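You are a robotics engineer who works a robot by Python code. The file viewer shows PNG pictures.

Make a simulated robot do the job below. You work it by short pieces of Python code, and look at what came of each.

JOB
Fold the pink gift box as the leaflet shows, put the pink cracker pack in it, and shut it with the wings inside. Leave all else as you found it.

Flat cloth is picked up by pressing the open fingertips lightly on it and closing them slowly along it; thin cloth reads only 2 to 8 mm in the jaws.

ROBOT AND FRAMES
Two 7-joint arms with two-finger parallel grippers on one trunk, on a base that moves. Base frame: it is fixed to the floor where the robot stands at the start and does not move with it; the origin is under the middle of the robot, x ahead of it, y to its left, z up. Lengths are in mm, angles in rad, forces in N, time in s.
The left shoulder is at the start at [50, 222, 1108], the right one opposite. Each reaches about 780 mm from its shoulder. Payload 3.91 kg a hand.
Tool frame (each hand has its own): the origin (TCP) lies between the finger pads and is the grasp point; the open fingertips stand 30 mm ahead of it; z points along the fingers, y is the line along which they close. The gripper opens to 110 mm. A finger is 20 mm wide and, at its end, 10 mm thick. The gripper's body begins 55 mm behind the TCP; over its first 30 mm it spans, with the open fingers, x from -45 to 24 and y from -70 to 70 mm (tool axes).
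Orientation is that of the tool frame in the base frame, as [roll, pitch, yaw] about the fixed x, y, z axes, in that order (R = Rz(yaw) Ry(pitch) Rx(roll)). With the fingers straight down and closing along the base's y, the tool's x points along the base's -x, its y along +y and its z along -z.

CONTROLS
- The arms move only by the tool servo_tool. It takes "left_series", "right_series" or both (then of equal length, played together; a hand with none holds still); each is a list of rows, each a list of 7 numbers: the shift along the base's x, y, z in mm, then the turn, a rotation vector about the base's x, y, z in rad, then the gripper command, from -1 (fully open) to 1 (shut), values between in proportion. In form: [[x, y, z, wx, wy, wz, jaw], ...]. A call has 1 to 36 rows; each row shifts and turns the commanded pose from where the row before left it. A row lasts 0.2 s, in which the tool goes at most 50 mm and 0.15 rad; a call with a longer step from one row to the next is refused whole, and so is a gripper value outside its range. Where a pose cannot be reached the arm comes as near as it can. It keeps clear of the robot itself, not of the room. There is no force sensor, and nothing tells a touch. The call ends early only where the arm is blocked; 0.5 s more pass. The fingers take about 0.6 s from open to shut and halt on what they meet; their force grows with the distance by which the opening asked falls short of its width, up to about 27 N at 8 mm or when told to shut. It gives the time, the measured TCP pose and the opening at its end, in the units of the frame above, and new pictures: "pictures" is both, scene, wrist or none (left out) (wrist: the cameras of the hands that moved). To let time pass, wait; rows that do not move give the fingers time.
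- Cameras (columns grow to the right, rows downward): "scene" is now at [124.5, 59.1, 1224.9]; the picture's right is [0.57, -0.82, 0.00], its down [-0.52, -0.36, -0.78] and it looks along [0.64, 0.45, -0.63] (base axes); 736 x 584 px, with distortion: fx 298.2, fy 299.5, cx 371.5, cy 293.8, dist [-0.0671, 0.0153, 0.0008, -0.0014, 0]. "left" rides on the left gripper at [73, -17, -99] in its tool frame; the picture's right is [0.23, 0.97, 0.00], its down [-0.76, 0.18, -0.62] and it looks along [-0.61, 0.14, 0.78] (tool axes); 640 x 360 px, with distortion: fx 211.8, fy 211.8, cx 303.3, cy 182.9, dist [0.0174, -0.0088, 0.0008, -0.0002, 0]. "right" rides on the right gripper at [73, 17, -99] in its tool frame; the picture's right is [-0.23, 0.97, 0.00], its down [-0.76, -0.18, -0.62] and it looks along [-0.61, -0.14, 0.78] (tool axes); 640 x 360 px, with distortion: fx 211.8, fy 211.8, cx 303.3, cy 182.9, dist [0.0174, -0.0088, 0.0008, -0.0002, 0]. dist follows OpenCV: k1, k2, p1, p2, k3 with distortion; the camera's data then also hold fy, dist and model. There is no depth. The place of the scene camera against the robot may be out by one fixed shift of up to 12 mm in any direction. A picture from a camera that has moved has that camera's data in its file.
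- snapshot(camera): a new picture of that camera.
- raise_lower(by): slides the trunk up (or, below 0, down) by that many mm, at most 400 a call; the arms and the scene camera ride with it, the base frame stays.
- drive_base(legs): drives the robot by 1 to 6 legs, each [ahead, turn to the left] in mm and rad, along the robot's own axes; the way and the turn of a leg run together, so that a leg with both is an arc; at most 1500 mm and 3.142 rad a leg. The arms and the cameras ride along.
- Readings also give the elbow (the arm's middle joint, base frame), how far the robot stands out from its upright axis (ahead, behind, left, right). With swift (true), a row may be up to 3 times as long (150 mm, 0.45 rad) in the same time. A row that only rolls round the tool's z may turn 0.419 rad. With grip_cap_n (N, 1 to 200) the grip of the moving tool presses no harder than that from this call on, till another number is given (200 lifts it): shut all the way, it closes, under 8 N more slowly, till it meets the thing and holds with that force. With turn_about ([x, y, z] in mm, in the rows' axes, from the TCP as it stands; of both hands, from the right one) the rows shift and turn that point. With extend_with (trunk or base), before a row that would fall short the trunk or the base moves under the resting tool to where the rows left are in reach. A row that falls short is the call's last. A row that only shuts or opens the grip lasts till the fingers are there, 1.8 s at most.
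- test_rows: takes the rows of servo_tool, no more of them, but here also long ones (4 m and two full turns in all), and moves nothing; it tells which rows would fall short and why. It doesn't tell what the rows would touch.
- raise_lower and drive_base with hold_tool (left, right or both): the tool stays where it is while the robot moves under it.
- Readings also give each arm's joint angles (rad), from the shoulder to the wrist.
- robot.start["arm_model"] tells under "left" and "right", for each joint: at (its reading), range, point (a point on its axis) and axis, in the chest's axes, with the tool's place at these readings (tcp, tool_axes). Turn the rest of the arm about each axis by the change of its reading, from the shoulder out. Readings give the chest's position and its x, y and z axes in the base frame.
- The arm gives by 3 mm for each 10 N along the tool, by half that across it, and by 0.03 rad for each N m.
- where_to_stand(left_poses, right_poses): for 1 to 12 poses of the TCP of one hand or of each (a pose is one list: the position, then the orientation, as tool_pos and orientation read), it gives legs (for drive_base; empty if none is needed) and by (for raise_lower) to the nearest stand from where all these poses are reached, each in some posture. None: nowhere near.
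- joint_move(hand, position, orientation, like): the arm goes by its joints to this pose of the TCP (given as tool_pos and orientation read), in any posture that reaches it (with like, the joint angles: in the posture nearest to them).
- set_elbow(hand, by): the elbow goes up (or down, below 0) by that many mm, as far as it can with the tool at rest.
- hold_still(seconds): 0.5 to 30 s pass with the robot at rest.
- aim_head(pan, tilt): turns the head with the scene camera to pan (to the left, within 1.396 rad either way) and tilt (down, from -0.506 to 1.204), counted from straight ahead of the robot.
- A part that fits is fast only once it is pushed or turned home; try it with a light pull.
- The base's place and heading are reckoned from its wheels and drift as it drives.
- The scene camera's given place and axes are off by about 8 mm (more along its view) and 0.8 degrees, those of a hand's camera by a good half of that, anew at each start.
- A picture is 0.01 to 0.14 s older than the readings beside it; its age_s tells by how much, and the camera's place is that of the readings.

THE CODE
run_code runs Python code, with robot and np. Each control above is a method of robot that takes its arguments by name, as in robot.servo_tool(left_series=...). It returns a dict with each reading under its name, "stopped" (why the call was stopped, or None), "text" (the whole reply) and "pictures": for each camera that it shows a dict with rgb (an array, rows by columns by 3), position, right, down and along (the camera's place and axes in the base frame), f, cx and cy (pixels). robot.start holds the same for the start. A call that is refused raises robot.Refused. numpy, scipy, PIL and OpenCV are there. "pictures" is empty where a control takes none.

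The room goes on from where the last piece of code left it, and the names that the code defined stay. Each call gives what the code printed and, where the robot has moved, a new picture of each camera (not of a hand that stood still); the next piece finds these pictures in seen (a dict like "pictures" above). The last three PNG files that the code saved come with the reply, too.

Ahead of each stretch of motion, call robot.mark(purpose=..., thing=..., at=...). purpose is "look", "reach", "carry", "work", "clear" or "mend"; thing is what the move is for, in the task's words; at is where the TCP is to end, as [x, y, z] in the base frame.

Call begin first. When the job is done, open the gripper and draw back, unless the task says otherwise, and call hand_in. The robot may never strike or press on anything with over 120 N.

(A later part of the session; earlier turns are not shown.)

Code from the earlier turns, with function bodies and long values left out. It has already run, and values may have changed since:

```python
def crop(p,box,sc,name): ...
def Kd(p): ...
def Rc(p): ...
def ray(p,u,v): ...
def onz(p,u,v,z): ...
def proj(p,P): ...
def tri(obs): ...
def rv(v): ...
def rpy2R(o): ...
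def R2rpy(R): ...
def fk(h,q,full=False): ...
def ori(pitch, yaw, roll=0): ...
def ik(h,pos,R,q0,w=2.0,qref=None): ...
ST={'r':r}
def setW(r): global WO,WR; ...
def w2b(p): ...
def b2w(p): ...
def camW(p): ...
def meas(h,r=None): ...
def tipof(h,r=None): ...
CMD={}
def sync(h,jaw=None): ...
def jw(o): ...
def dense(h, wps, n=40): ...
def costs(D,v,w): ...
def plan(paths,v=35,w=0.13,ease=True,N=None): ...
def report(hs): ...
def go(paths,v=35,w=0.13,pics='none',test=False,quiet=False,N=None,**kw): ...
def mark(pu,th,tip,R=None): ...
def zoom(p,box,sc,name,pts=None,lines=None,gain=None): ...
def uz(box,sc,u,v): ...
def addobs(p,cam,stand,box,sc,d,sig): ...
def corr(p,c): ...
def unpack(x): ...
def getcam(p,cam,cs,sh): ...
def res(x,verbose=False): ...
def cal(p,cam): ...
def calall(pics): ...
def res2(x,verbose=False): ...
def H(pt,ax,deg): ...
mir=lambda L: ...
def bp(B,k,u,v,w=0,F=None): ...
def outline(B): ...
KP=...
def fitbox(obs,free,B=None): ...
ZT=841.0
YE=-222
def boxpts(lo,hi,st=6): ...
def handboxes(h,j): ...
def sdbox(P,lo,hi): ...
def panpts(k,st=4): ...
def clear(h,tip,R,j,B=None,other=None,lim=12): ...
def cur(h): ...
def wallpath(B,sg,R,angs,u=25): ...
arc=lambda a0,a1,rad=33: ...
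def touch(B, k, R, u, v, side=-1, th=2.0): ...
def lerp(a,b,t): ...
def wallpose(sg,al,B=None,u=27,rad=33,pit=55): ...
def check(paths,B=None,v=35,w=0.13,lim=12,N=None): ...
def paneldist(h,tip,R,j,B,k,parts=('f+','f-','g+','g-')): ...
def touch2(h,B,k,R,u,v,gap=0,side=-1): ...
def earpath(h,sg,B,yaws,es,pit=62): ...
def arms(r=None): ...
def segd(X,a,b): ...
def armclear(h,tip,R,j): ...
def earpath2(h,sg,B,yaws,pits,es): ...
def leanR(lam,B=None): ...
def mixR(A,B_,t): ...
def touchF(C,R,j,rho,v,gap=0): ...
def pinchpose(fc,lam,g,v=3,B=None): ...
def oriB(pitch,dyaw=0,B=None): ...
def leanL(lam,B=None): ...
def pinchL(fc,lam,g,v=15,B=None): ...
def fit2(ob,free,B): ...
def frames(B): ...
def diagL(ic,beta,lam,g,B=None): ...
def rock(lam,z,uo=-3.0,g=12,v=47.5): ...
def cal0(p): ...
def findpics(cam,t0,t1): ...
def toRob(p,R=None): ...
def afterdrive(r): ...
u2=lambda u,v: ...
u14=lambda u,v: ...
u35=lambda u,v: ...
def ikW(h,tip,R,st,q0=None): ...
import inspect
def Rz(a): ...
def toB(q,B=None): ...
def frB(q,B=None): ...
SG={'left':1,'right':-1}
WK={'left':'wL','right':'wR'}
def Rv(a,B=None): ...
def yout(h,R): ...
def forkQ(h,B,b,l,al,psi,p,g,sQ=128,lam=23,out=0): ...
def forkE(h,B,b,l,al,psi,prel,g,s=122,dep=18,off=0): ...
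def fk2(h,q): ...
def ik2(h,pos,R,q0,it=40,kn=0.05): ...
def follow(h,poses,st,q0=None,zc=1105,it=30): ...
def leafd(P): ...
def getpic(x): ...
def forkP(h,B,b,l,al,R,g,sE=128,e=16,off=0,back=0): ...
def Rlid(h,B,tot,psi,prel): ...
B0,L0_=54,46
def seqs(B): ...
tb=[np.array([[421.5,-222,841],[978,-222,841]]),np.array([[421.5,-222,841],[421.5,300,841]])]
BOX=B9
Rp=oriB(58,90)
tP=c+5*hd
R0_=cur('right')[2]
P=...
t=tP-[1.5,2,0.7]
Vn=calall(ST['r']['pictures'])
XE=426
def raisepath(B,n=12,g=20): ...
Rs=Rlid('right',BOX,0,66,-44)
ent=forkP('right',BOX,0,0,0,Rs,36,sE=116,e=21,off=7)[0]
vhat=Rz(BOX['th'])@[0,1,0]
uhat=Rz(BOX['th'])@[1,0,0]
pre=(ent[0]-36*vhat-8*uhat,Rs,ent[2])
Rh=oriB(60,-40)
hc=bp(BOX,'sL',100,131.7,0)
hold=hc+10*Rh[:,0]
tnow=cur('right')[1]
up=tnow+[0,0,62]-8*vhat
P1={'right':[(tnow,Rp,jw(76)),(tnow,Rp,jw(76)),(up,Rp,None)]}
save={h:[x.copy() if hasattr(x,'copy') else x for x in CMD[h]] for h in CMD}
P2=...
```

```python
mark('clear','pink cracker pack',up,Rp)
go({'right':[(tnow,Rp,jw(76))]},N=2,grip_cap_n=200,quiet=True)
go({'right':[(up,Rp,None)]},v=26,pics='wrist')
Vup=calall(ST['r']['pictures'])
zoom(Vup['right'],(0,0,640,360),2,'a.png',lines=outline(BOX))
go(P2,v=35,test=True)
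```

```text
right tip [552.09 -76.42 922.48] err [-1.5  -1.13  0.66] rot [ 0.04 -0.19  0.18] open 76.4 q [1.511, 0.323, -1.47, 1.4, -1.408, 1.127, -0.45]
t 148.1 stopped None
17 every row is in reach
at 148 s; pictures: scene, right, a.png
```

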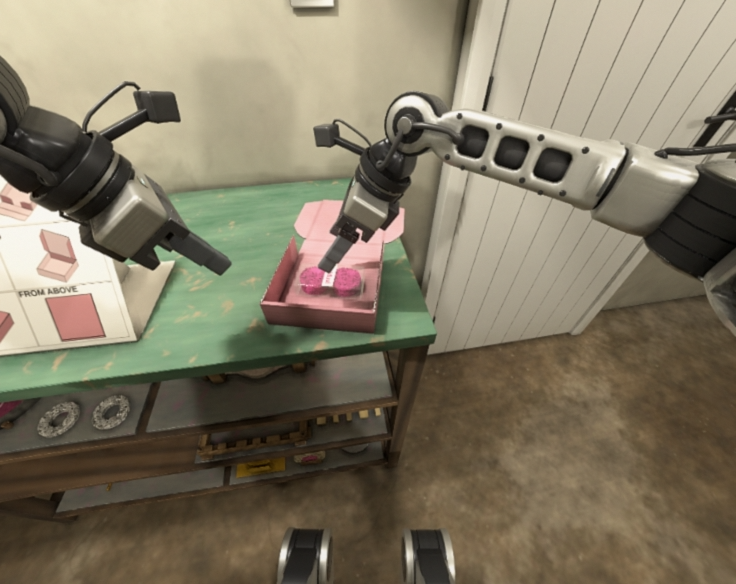

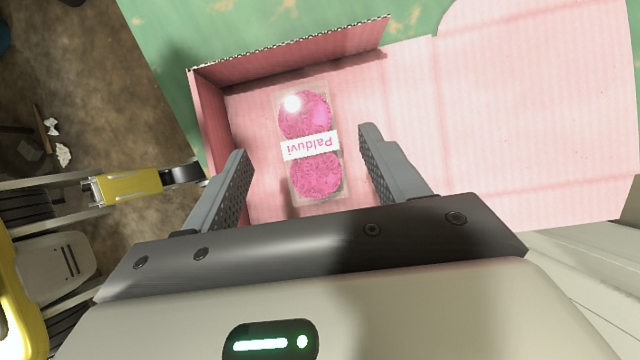

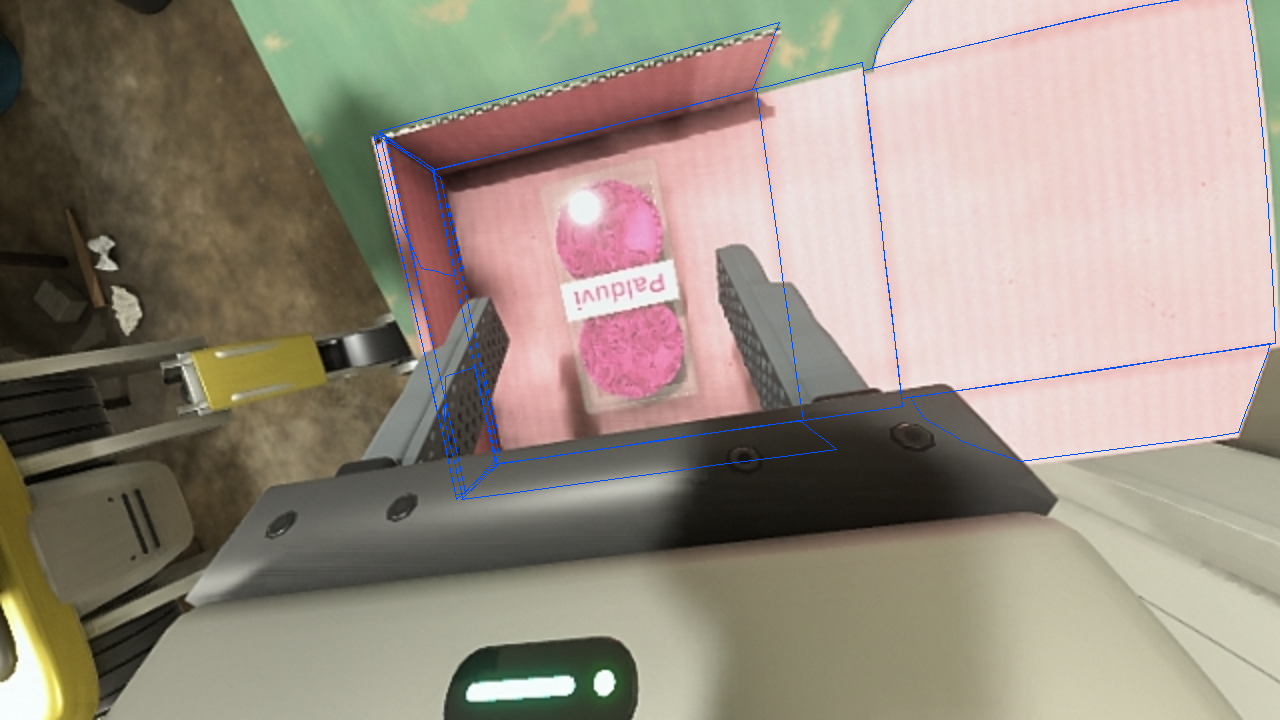

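```python
mark('reach','lid of the pink gift box',pre[0],Rs)
go(P2,v=35,pics='both')
Vn=calall(ST['r']['pictures'])
o=outline(BOX)
zoom(Vn['right'],(0,0,640,360),2,'a.png',lines=o+tb)
zoom(Vn['left'],(0,0,640,360),2,'b.png',lines=o)
zoom(Vn['scene'],(240,130,520,360),4,'c.png',lines=o)
r=ST['r']; print(b2w(r['left_elbow']),b2w(r['right_elbow']))
```

```text
right tip [ 763.97 -269.44  846.29] err [0.13 0.6  1.02] rot [ 0.2  -0.05 -0.09] open 40.4 q [1.044, 0.302, -1.037, 0.7, -0.984, 0.361, 0.016]
left tip [590.62   2.71 902.08] err [ 0.13 -0.1  -0.37] rot [ 0.08  0.15 -0.33] open 0.0 q [1.798, 0.836, -1.909, 1.758, -1.503, 0.859, 0.106]
t 151.9 stopped None
[ 372.28  328.84 1148.5 ] [ 296.95 -393.49  968.6 ]
at 152 s; pictures: scene, right, left, a.png, b.png, c.png
```

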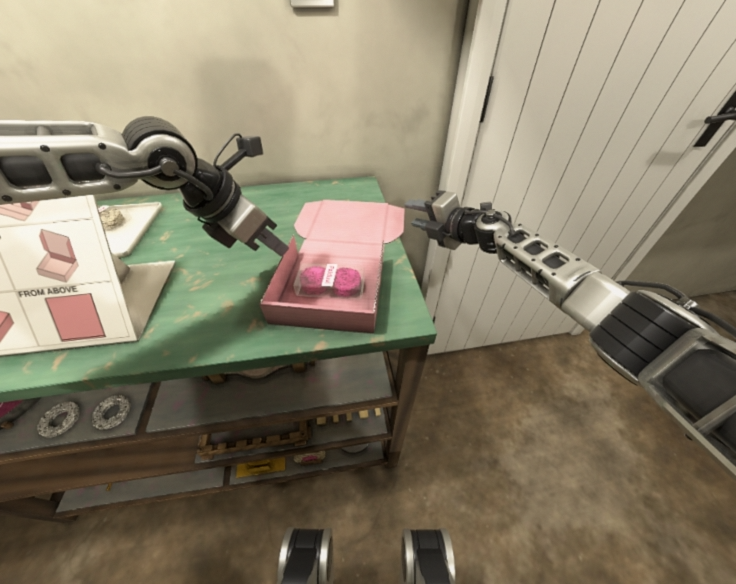

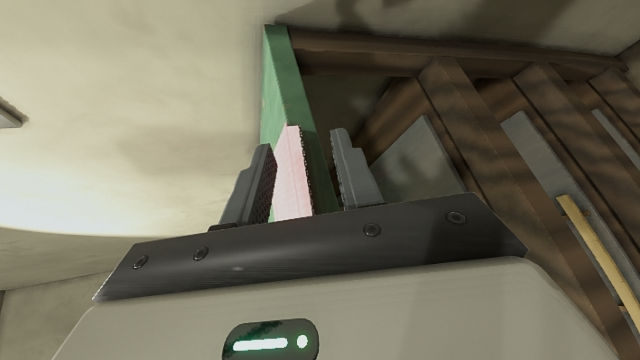

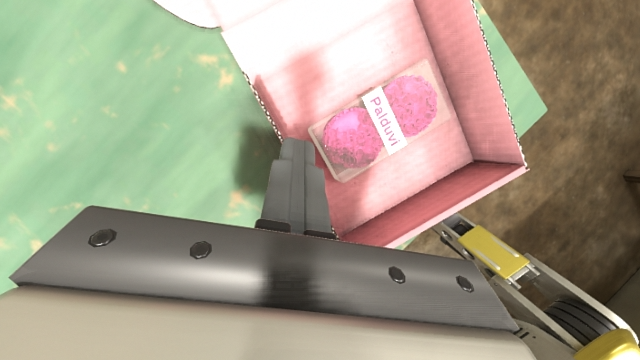

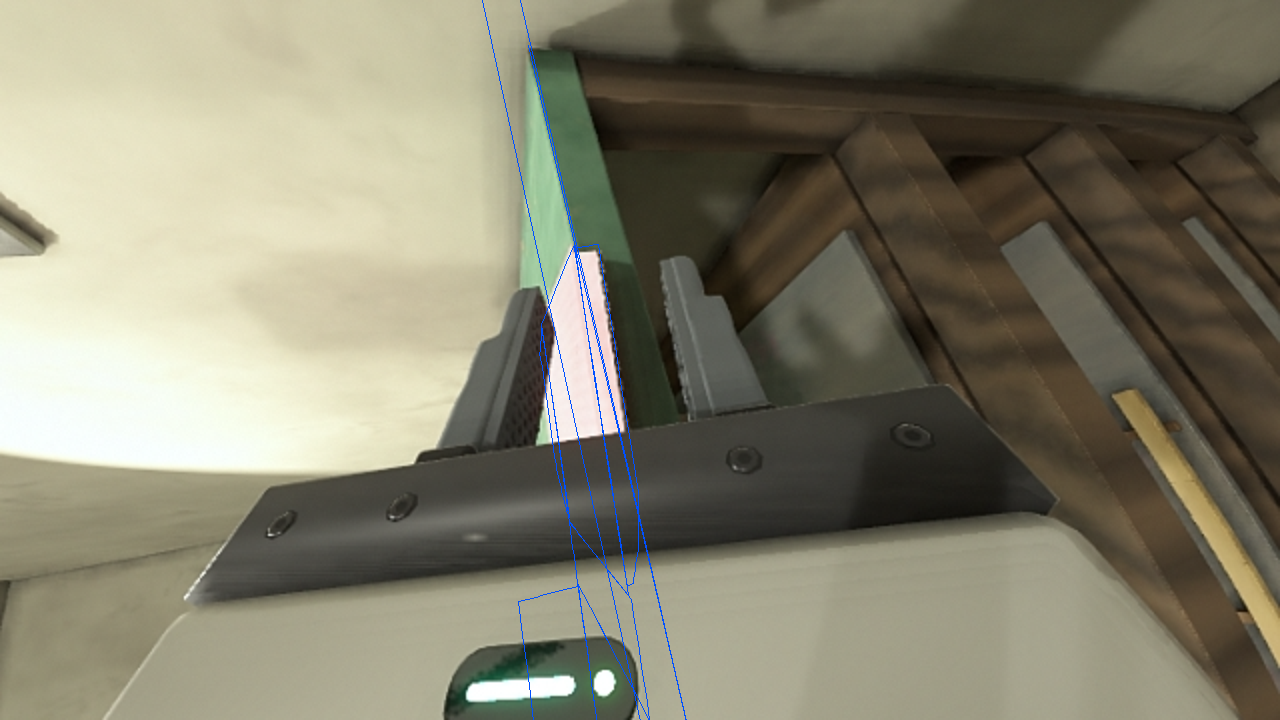

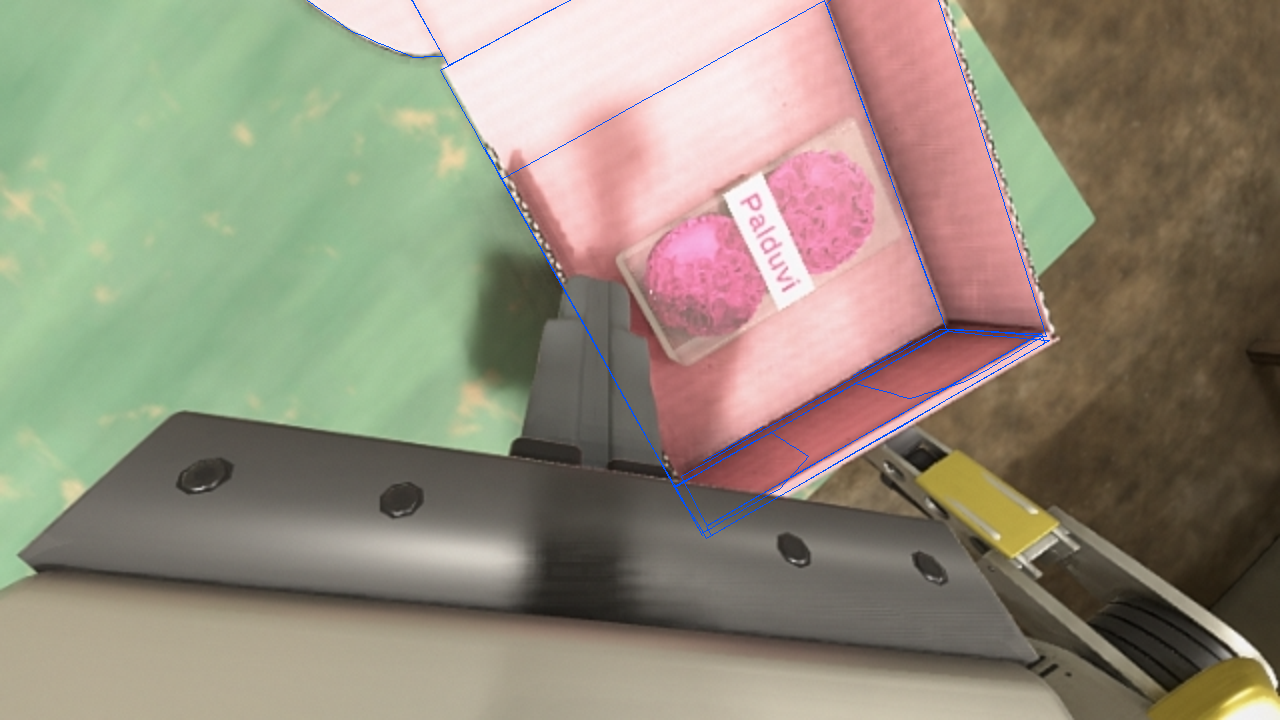

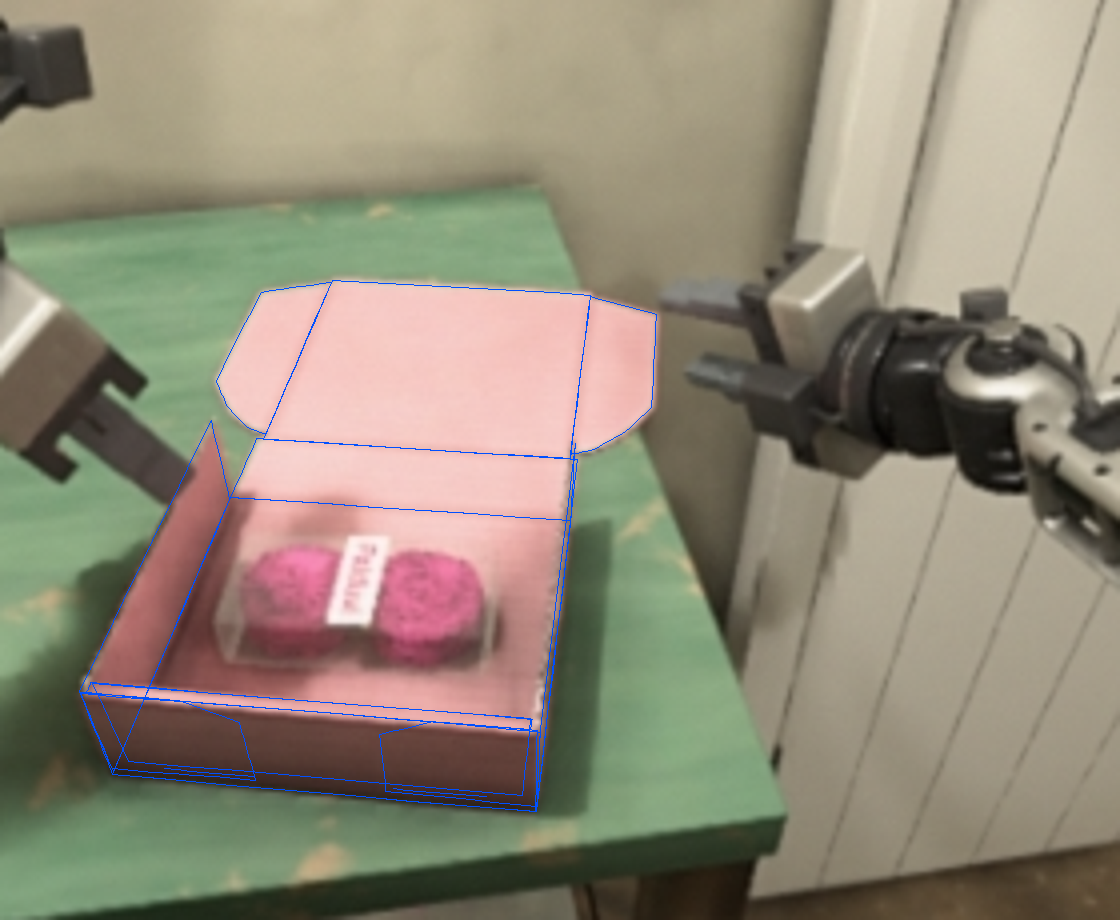

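```python
hold2=hold-1.0*vhat+[0,0,-2.2]
ent=forkP('right',BOX,0,0,0,Rs,32,sE=116,e=21,off=6)[0]
P={'left':[(hold2,Rh,None)],'right':[ent]}
mark('reach','lid of the pink gift box',ent[0],Rs)
go(P,v=13,pics='both')
Vn=calall(ST['r']['pictures'])
zoom(Vn['right'],(180,80,440,250),4,'a.png',lines=o+tb)
zoom(Vn['scene'],(240,170,480,340),4,'c.png',lines=o)
rp=raisepath(BOX)
P={'right':[x[0] for x in rp]}
for ps_,Bt in rp:
    print(np.round(toB(ps_[0])),{k:v for k,v in clear('right',*ps_,Bt,cur('left'),10).items() if 'wR' not in k},clear('left',*cur('left')[1:],Bt,None,25))
go(P,v=20,test=True)
```

```text
left tip [591.28   1.08 893.81] err [ 0.97 -0.76  1.53] rot [-0.05  0.13 -0.02] open 0.0 q [1.78, 0.833, -1.918, 1.765, -1.534, 0.836, 0.134]
right tip [ 780.17 -237.21  845.75] err [-0.62  0.5   1.33] rot [ 0.26 -0.14 -0.05] open 32.4 q [1.08, 0.161, -0.99, 0.525, -0.969, 0.379, -0.075]
t 153.2 stopped None
[ 353. -103.    2.] {} {'f+:sL': 0.4, 'f-:sL': -2.1, 'g+:sL': 17.1, 'g-:sL': 18.2}
[ 350. -101.   24.] {} {'f+:sL': 0.4, 'f-:sL': -2.1, 'g+:sL': 17.1, 'g-:sL': 18.2}
[ 345. -100.   44.] {} {'f+:sL': 0.4, 'f-:sL': -2.1, 'g+:sL': 17.1, 'g-:sL': 18.2}
[337. -99.  64.] {} {'f+:sL': 0.4, 'f-:sL': -2.1, 'g+:sL': 17.1, 'g-:sL': 18.2}
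[326. -98.  83.] {'f-:l': 9.9} {'f+:sL': 0.4, 'f-:sL': -2.1, 'g+:sL': 17.1, 'g-:sL': 18.2}
[313. -98.  99.] {'f-:l': 9.9} {'f+:sL': 0.4, 'f-:sL': -2.1, 'g+:sL': 17.1, 'g-:sL': 18.2}
[299. -98. 114.] {} {'f+:sL': 0.4, 'f-:sL': -2.1, 'g+:sL': 17.1, 'g-:sL': 18.2}
[282. -99. 127.] {'f-:l': 9.7} {'f+:sL': 0.4, 'f-:sL': -2.1, 'g+:sL': 17.1, 'g-:sL': 18.2}
[ 263. -100.  138.] {'f-:l': 9.3} {'f+:sL': 0.4, 'f-:sL': -2.1, 'g+:sL': 17.1, 'g-:sL': 18.2}
[ 243. -101.  146.] {'f-:l': 9.8} {'f+:sL': 0.4, 'f-:sL': -2.1, 'g+:sL': 17.1, 'g-:sL': 18.2}
[ 222. -102.  152.] {} {'f+:sL': 0.4, 'f-:sL': -2.1, 'g+:sL': 17.1, 'g-:sL': 18.2}
[ 201. -104.  155.] {} {'f+:sL': 0.4, 'f-:sL': -2.1, 'g+:sL': 17.1, 'g-:sL': 18.2}
[ 179. -105.  155.] {} {'f+:sL': 0.4, 'f-:sL': -2.1, 'g+:sL': 17.1, 'g-:sL': 18.2, 'cam:l': 17.0, 'cam:wL': 16.6}
15 every row is in reach
at 153 s; pictures: scene, right, left, a.png, c.png
```

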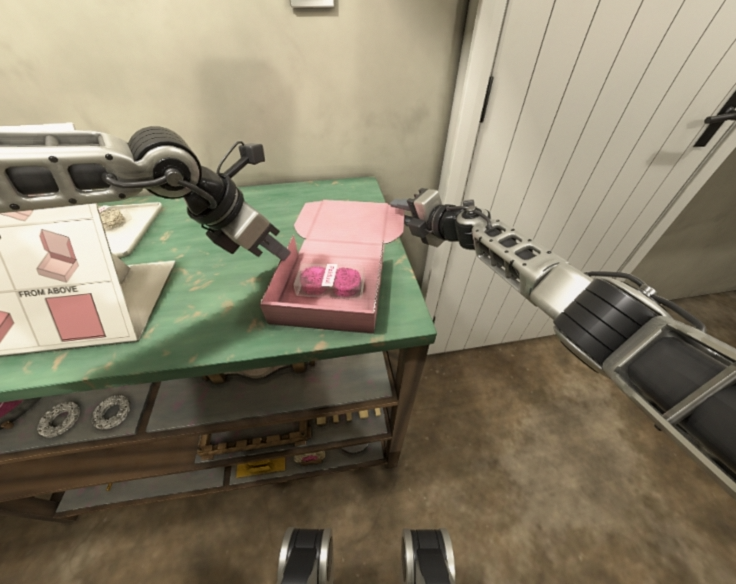

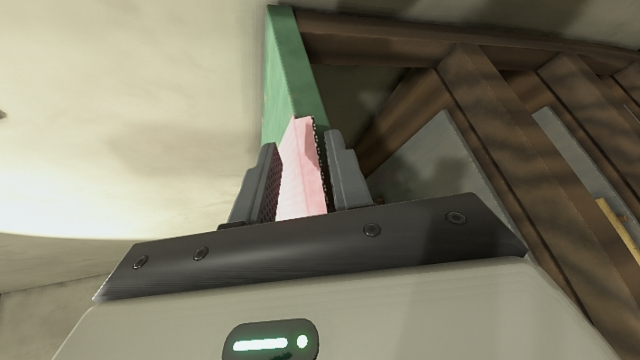

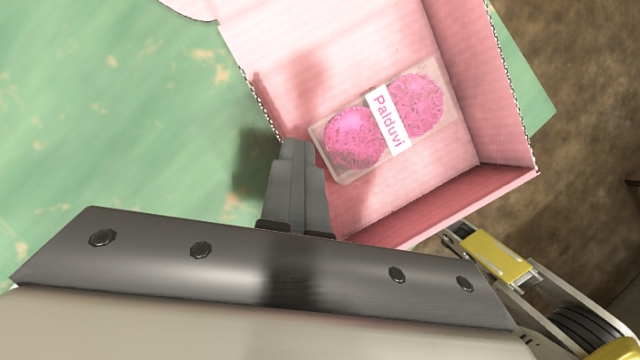

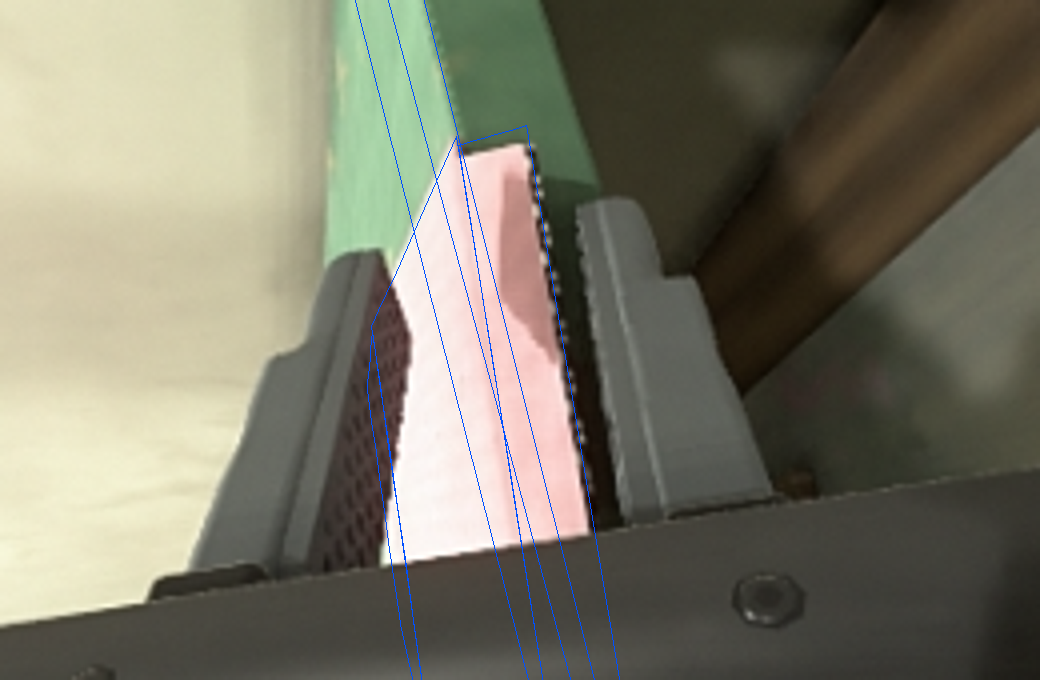

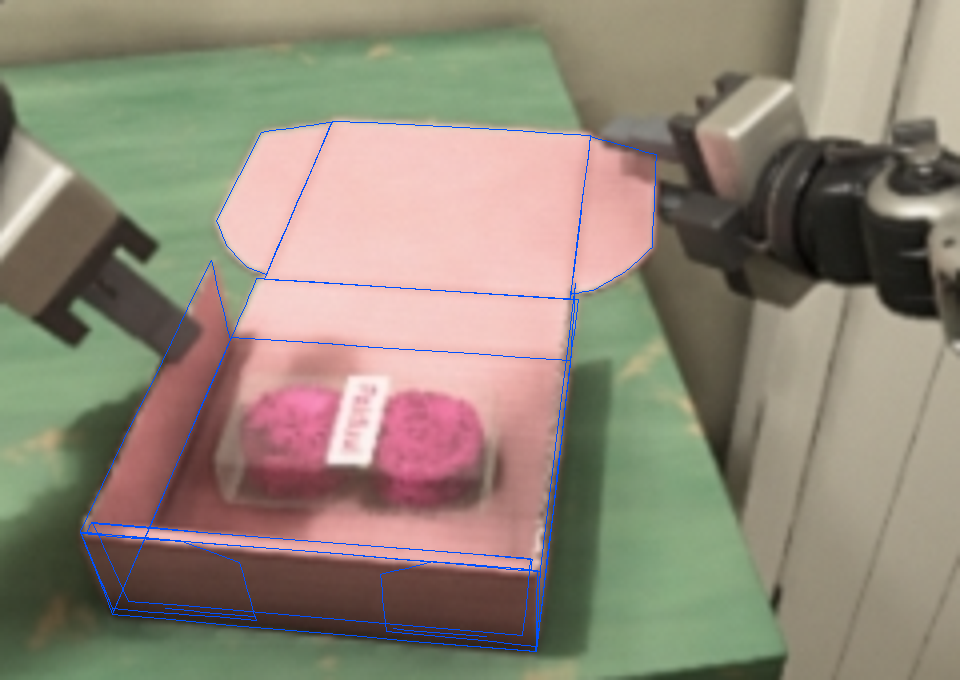

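```python
mark('work','lid of the pink gift box',rp[-1][0][0],rp[-1][0][1])
go({'right':[x[0] for x in rp[:7]]},v=15,pics='both')
Vn=calall(ST['r']['pictures'])
Bt=rp[6][1]
zoom(Vn['right'],(120,40,500,270),3,'a.png',lines=outline(Bt))
zoom(Vn['scene'],(230,120,490,340),4,'c.png',lines=outline(Bt))
report(['left'])
```

```text
right tip [ 731.11 -215.79  958.5 ] err [1.11 3.   2.2 ] rot [ 0.11  0.2  -0.2 ] open 20.7 q [1.265, 0.442, -1.182, 1.014, -1.236, 0.592, -0.192]
t 155.7 stopped None
left tip [589.19   1.89 893.4 ] err [-1.09  0.03  1.13] rot [-0.03  0.2   0.01] open 0.0 q [1.782, 0.834, -1.918, 1.765, -1.532, 0.838, 0.133]
t 155.7 stopped None
at 156 s; pictures: scene, right, a.png, c.png
```

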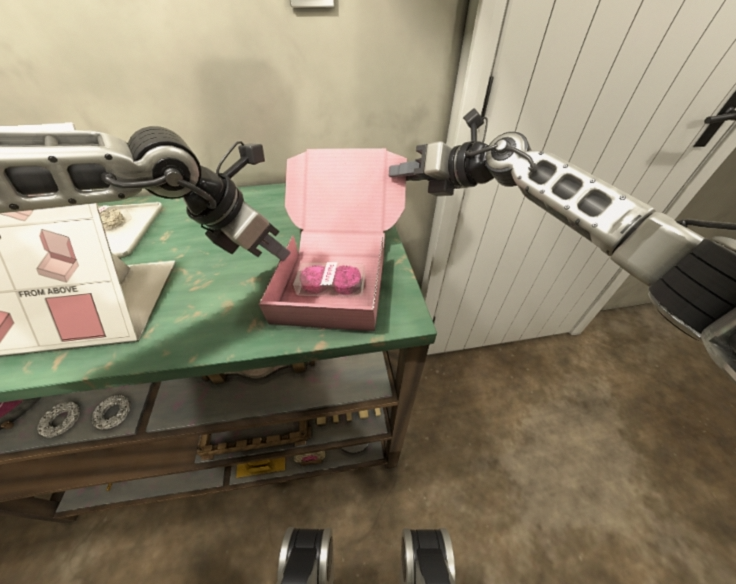

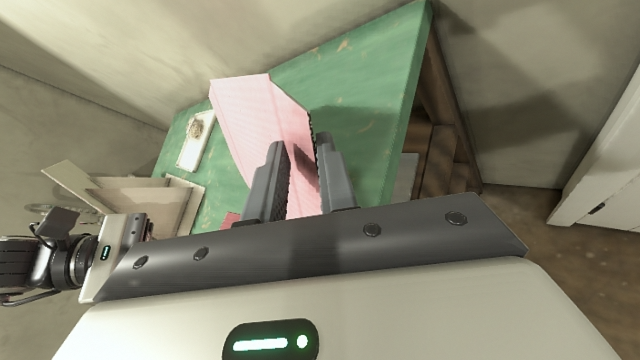

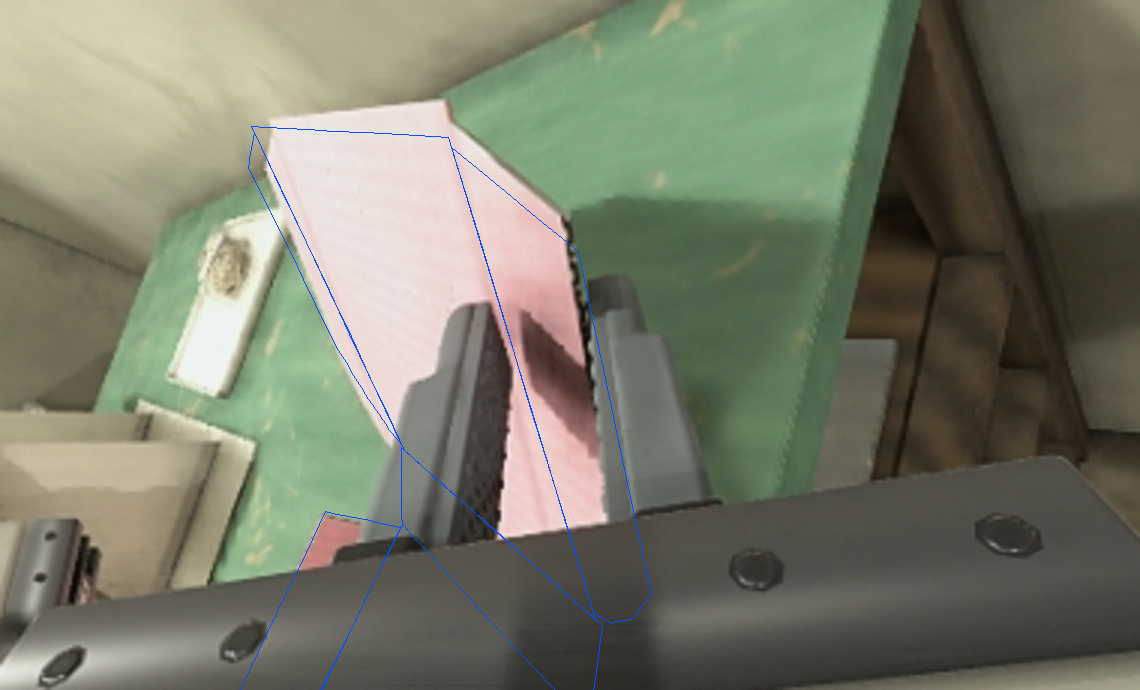

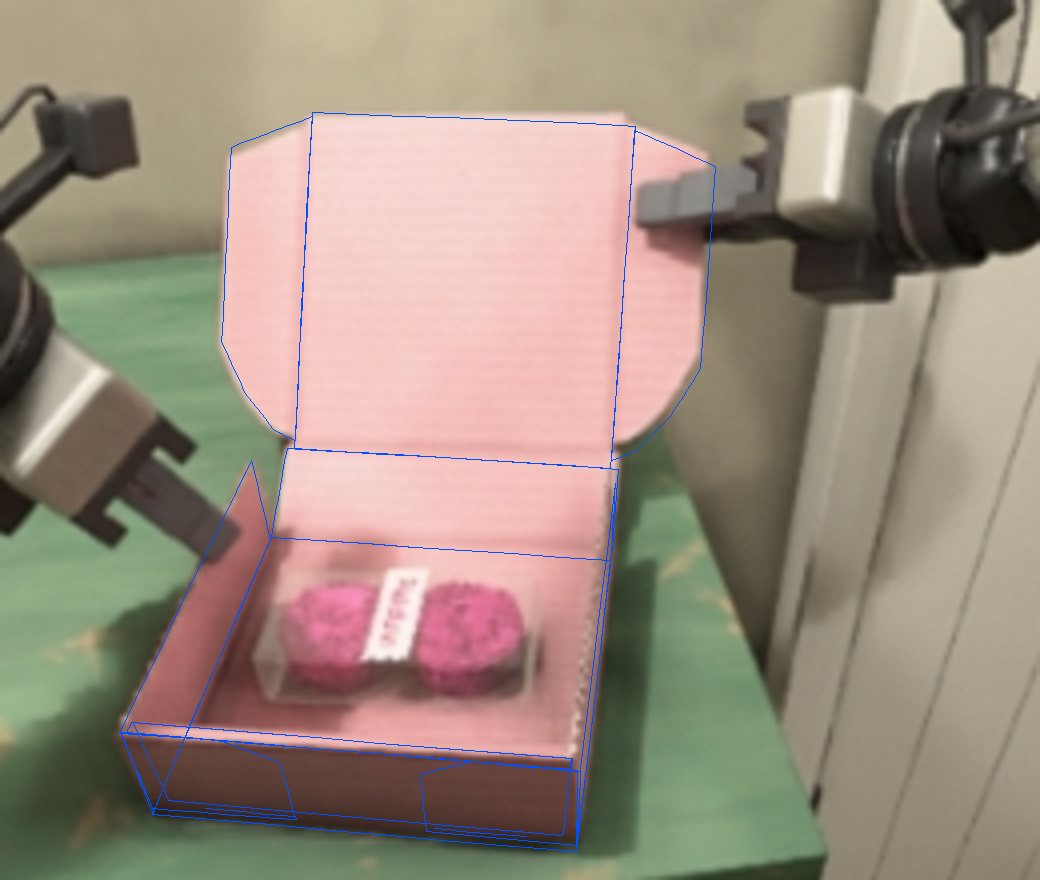

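```python
zoom(Vn['scene'],(245,135,425,340),5,'c.png')
pl=cal(robot.snapshot(camera='left')['pictures']['left'],'left')
zoom(pl,(140,0,600,260),2.6,'b.png',lines=outline(Bt))
zoom(Vn['right'],(180,50,380,230),5,'a.png')
```

```text
at 156 s; pictures: c.png, b.png, a.png
```

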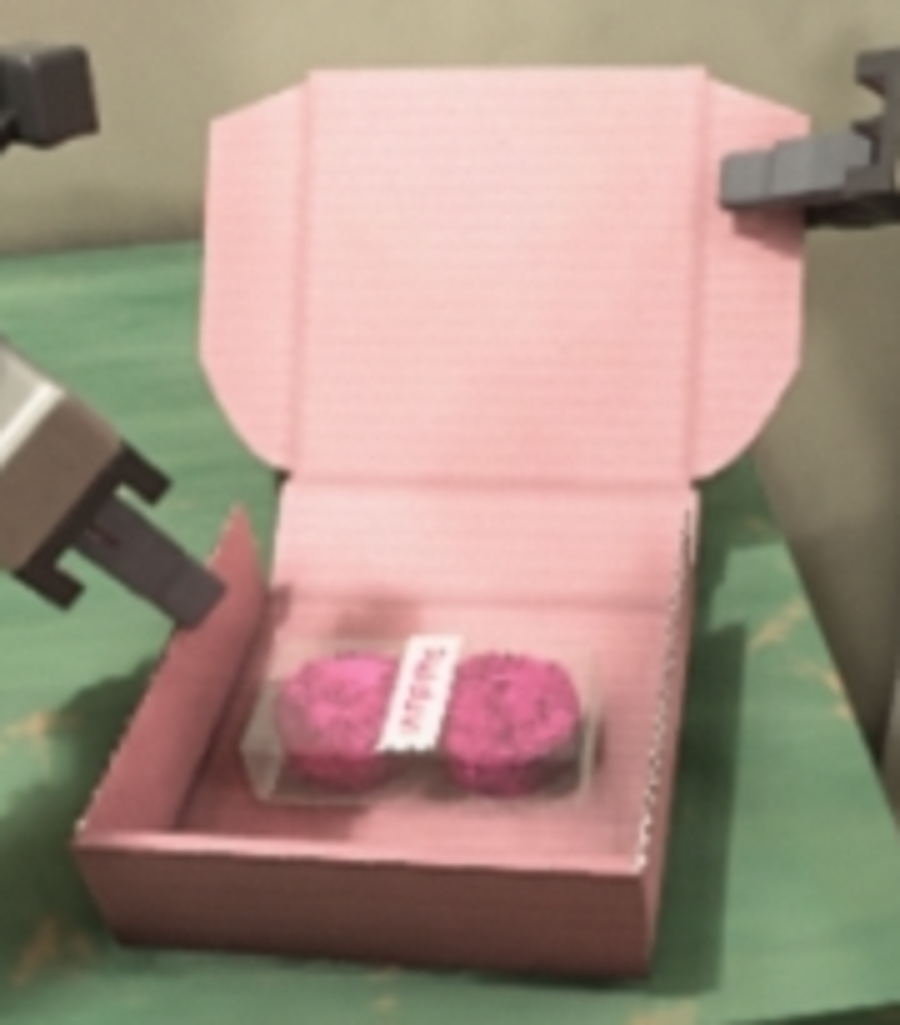

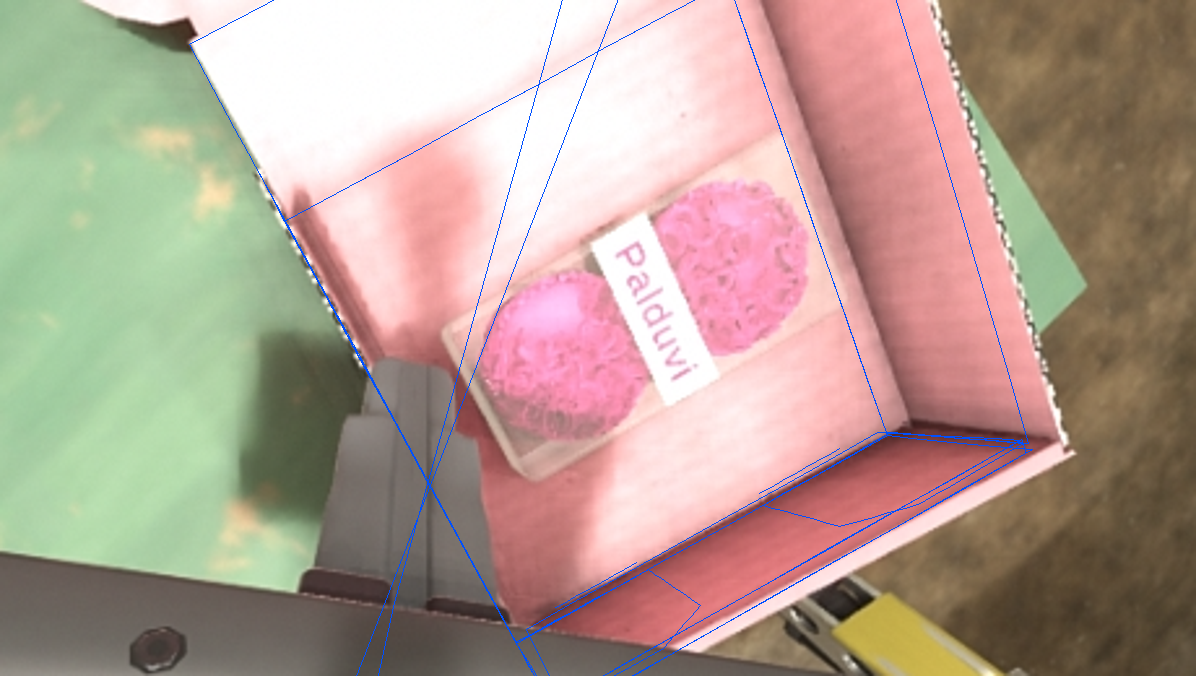

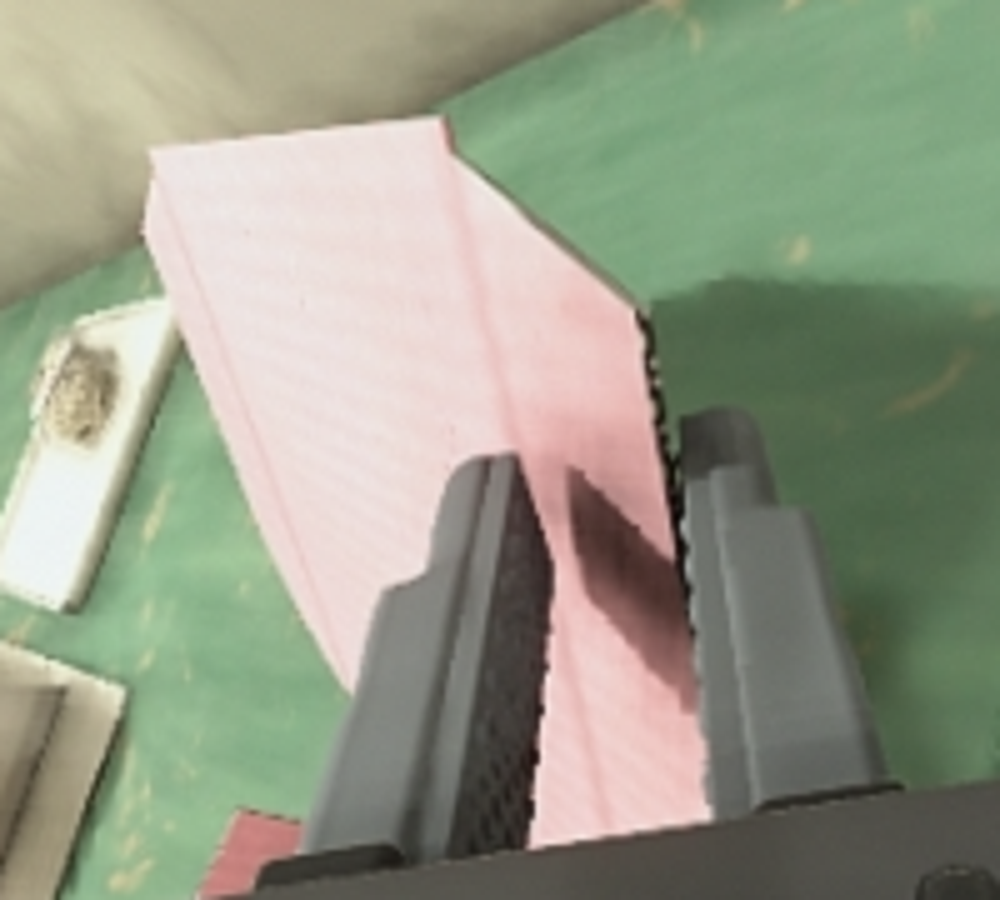

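```python
obs=[(Vn['scene'],(245,135),5,{'lBL':(311,69),'lBR':(704,66),'wL':(211,122),'wR':(806,116),'wL2':(199,358),'wR2':(799,357),'sLB':(238,504),'fTL':(76,846),'fTR':(642,876),'cL':(119,943),'cR':(647,974),'lFL':(292,472),'lFR':(691,478)}),
     (pl,(140,0),2.6,{'fTR':(1072,452),'sLB':(257,170)}),
     (Vn['right'],(180,50),5,{'lBL':(151,151),'lBR':(444,116),'wR':(644,311),'wL':(146,233)})]
B10=fitbox(obs,['x','y','z','th','rx','ry','b','l','wL','wR'],Bt)
for k in ['cL','cR','bBL','bBR']:
    print(k,np.round(bp(B10,*KP[k]),1),np.round(bp(BOX,*KP[k]),1))
```

```text
{'x': 465.9, 'y': -48.3, 'z': 848.0, 'th': -15.0, 'rx': -2.7, 'ry': 1.0, 'b': 35.4, 'l': 10.6, 'wL': -0.2, 'wR': 1.8} res [ 0.   1.1  0.5  1.1  0.3 -0.3  0.6  0.   0.3 -0.3  0.2  1.2  0.3 -0.2 -0.4 -2.1  0.8 -2.4  0.1 -0.8  1.4 -0.8 -0.4  0.4  0.3  0.9 -1.1  0.6  1.
  2.1  0.2 -0.4 -0.2  0.8 -0.4 -4.1 -0.2 -1.9]
cL [487.9  33.7 844. ] [489.   35.5 842.3]
cR [ 444.  -130.3  852. ] [ 445.  -128.7  842.3]
bBL [653.2 -11.3 841.1] [654.4  -9.5 842.3]
bBR [ 609.7 -174.2  849. ] [ 610.7 -172.5  842.3]
at 156 s; pictures: none, as the robot has not moved
```

```python
def edgeinfo(h,B,tip,R,g):
    A=bp(B,WK[h],222,SG[h]*121.2,-1); D=bp(B,WK[h],223,SG[h]*121.2,-1)-A
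    a=R.T@(A-tip); d=R.T@D
    out={}
    for x in (-10,0,10):
        s_=(x-a[0])/d[0]; q=a+s_*d
        out[x]=dict(s=round(s_,1),e=round(-q[2],1),gap=round(g/2-(-SG[h])*q[1],1))
    return out
r=ST['r']
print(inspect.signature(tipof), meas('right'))
tm=tipof('right'); Rm_=meas('right')[1]
print(edgeinfo('right',B10,tm,Rm_,20.7))
print(edgeinfo('right',Bt,cur('right')[1],cur('right')[2],20.7))
```

```text
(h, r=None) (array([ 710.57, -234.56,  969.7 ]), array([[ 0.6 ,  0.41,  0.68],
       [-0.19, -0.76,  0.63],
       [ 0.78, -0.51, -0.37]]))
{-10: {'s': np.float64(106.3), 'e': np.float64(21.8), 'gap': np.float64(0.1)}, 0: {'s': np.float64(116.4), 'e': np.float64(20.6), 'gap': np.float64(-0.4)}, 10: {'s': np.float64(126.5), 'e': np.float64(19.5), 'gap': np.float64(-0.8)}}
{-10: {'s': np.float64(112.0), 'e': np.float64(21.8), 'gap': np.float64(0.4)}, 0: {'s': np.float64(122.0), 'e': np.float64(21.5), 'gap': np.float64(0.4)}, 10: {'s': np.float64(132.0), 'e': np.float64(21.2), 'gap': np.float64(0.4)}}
at 156 s; pictures: none, as the robot has not moved
```

```python
def forkC(h,B,b,l,al,R,g,sC=126.5,e=19.5,off=0,back=0):
    """wing's edge on the upper side of the outer pad, e from the tip"""
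    Bt=dict(B,b=b,l=l); Bt[WK[h]]=al
    E=bp(Bt,WK[h],222+sC,SG[h]*121.2,-1)
    return (E-10*R[:,0]+(e-back)*R[:,2]-(g/2-off)*yout(h,R),R,jw(g)),Bt
BOX=dict(BOX,o=BOX['o']+[-0.5,-1.0,0])
tc,Rc_=cur('right')[1:3]
cfg=[(37,19,52,4),(43,27,50,14),(48,36,49,23),(53,45,48,30),(57,52,48,33),(59,56,48,34),(55,52,48,33),(50.5,47.5,48,32)]
off0=tc-forkC('right',BOX,32,16,3,Rc_,20)[0][0]; print('offset now',np.round(off0,1))
PR=[];BT=[]
for i,(b,l,psi,pr) in enumerate(cfg):
    R=Rlid('right',BOX,b+l+2,psi,pr)
    ps_,Bt=forkC('right',BOX,b,l,4,R,20)
    w=[0.65,0.25,0,0,0,0,0,0][i]
    PR.append((ps_[0]+w*off0,R,None)); BT.append(Bt)
Rh2=oriB(44,-42)
ch=hold2-10*Rh[:,0]
PL=[(ch+10*mixR(Rh,Rh2,t)[:,0],mixR(Rh,Rh2,t),None) for t in (0.15,0.4,0.65,0.9,1,1,1,1)]
for a,c_,Bt in zip(PR,PL,BT):
    z=Rz(-BOX['th'])@a[1][:,2]
    print(np.round(toB(a[0])),'p %.0f yaw %.0f'%(np.degrees(np.arcsin(-z[2])),np.degrees(np.arctan2(z[1],z[0]))),clear('right',a[0],a[1],jw(20),Bt,('left',c_[0],c_[1],1),9),{k:v for k,v in clear('left',c_[0],c_[1],1,Bt,None,25).items() if k[0]!='f'})
P={'right':PR,'left':PL}
go(P,v=16,test=True)
print(np.round(plan(P,16,0.13)[0]['right'],2))
```

```text
offset now [3.6 1.5 3.3]
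[280. -99. 126.] p 23 yaw 58 {'f+:wR': -1.6, 'f-:wR': 4.4, 'g+:wR': 2.0} {'g+:sL': 16.6, 'g-:sL': 18.3}
[ 249. -102.  139.] p 25 yaw 55 {'f+:wR': -1.0, 'f-:wR': 3.7, 'g+:wR': 2.5} {'g+:sL': 15.6, 'g-:sL': 17.8}
[ 218. -104.  146.] p 26 yaw 50 {'f+:wR': -1.0, 'f-:wR': 4.3, 'g+:wR': 2.9} {'g+:sL': 14.5, 'g-:sL': 17.3}
[ 187. -106.  146.] p 23 yaw 44 {'f+:wR': -1.0, 'f-:wR': 4.3, 'g+:wR': 2.5} {'g+:sL': 13.3, 'g-:sL': 16.9}
[ 163. -106.  142.] p 18 yaw 41 {'f+:wR': -1.0, 'f-:wR': 4.5, 'g+:wR': 2.3} {'g+:sL': 12.8, 'g-:sL': 16.7}
[ 152. -107.  139.] p 14 yaw 39 {'f+:wR': -1.0, 'f-:wR': 4.6, 'g+:wR': 2.3} {'g+:sL': 12.8, 'g-:sL': 16.7}
[ 168. -106.  143.] p 19 yaw 41 {'f+:wR': -1.0, 'f-:wR': 4.5, 'g+:wR': 2.3} {'g+:sL': 12.8, 'g-:sL': 16.7}
[ 188. -106.  144.] p 25 yaw 44 {'f+:wR': -1.0, 'f-:wR': 4.4, 'g+:wR': 2.4} {'g+:sL': 12.8, 'g-:sL': 16.7}
14 every row is in reach
[[ -6.49  -0.72   4.45  -0.02  -0.03   0.02   0.64]
 [-13.14  -1.36   8.63  -0.05  -0.06   0.04   0.64]
 [-14.4   -0.91   6.47  -0.06  -0.06   0.01   0.64]
 [-14.43  -0.88   6.4   -0.06  -0.06   0.01   0.64]
 [-15.37  -0.72   3.47  -0.06  -0.07   0.     0.64]
 [-15.5   -0.7    3.05  -0.05  -0.07   0.     0.64]
 [-15.73  -0.38   0.64  -0.05  -0.07  -0.01   0.64]
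 [-15.8   -0.27  -0.31  -0.04  -0.08  -0.01   0.64]
 [-15.52  -0.28  -2.51  -0.03  -0.09  -0.01   0.64]
 [-15.32  -0.3   -3.9   -0.02  -0.1   -0.01   0.64]
 [-11.58  -0.19  -5.05  -0.01  -0.08  -0.     0.64]
 [ 14.87   0.24   5.36   0.01   0.11   0.     0.64]
 [ 15.4    0.25   3.52   0.01   0.11   0.     0.64]
 [  7.74   0.12   1.59   0.     0.05   0.     0.64]]
at 156 s; pictures: scene
```

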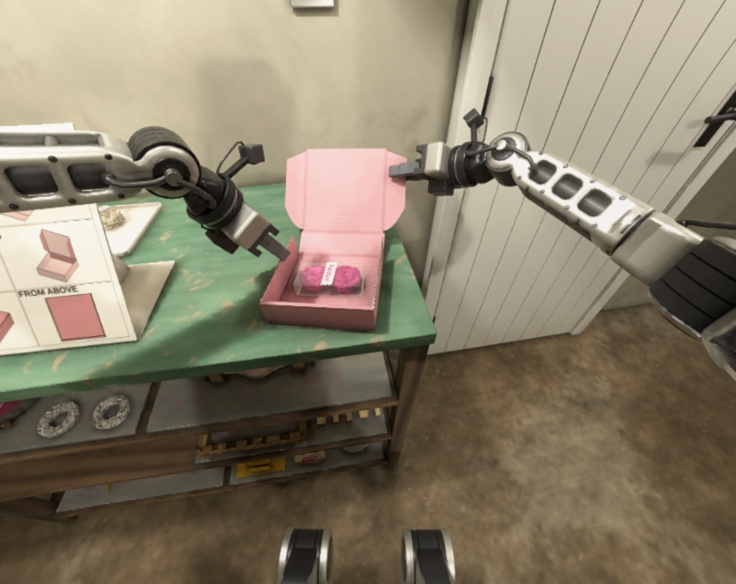

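```python
mark('work','lid of the pink gift box',PR[3][0],PR[3][1])
go({'right':PR[:4],'left':PL[:4]},v=15,pics='both')
Vn=calall(ST['r']['pictures'])
Bt=BT[3]
zoom(Vn['right'],(120,40,500,270),3,'a.png',lines=outline(Bt))
zoom(Vn['scene'],(225,115,445,340),4.5,'c.png',lines=outline(Bt))
zoom(Vn['left'],(0,0,640,360),2,'b.png',lines=outline(Bt))
```

```text
right tip [ 618.49 -197.72  989.11] err [-0.94  0.21  0.74] rot [-0.08  0.05  0.22] open 20.1 q [1.37, 0.77, -1.414, 1.838, -2.358, 0.585, 0.579]
left tip [588.76   1.96 895.01] err [-0.63 -1.02  0.68] rot [-0.01 -0.21 -0.  ] open 0.0 q [1.689, 0.99, -1.895, 1.876, -1.646, 0.56, 0.094]
t 158.3 stopped None
at 158 s; pictures: scene, right, left, a.png, c.png, b.png
```

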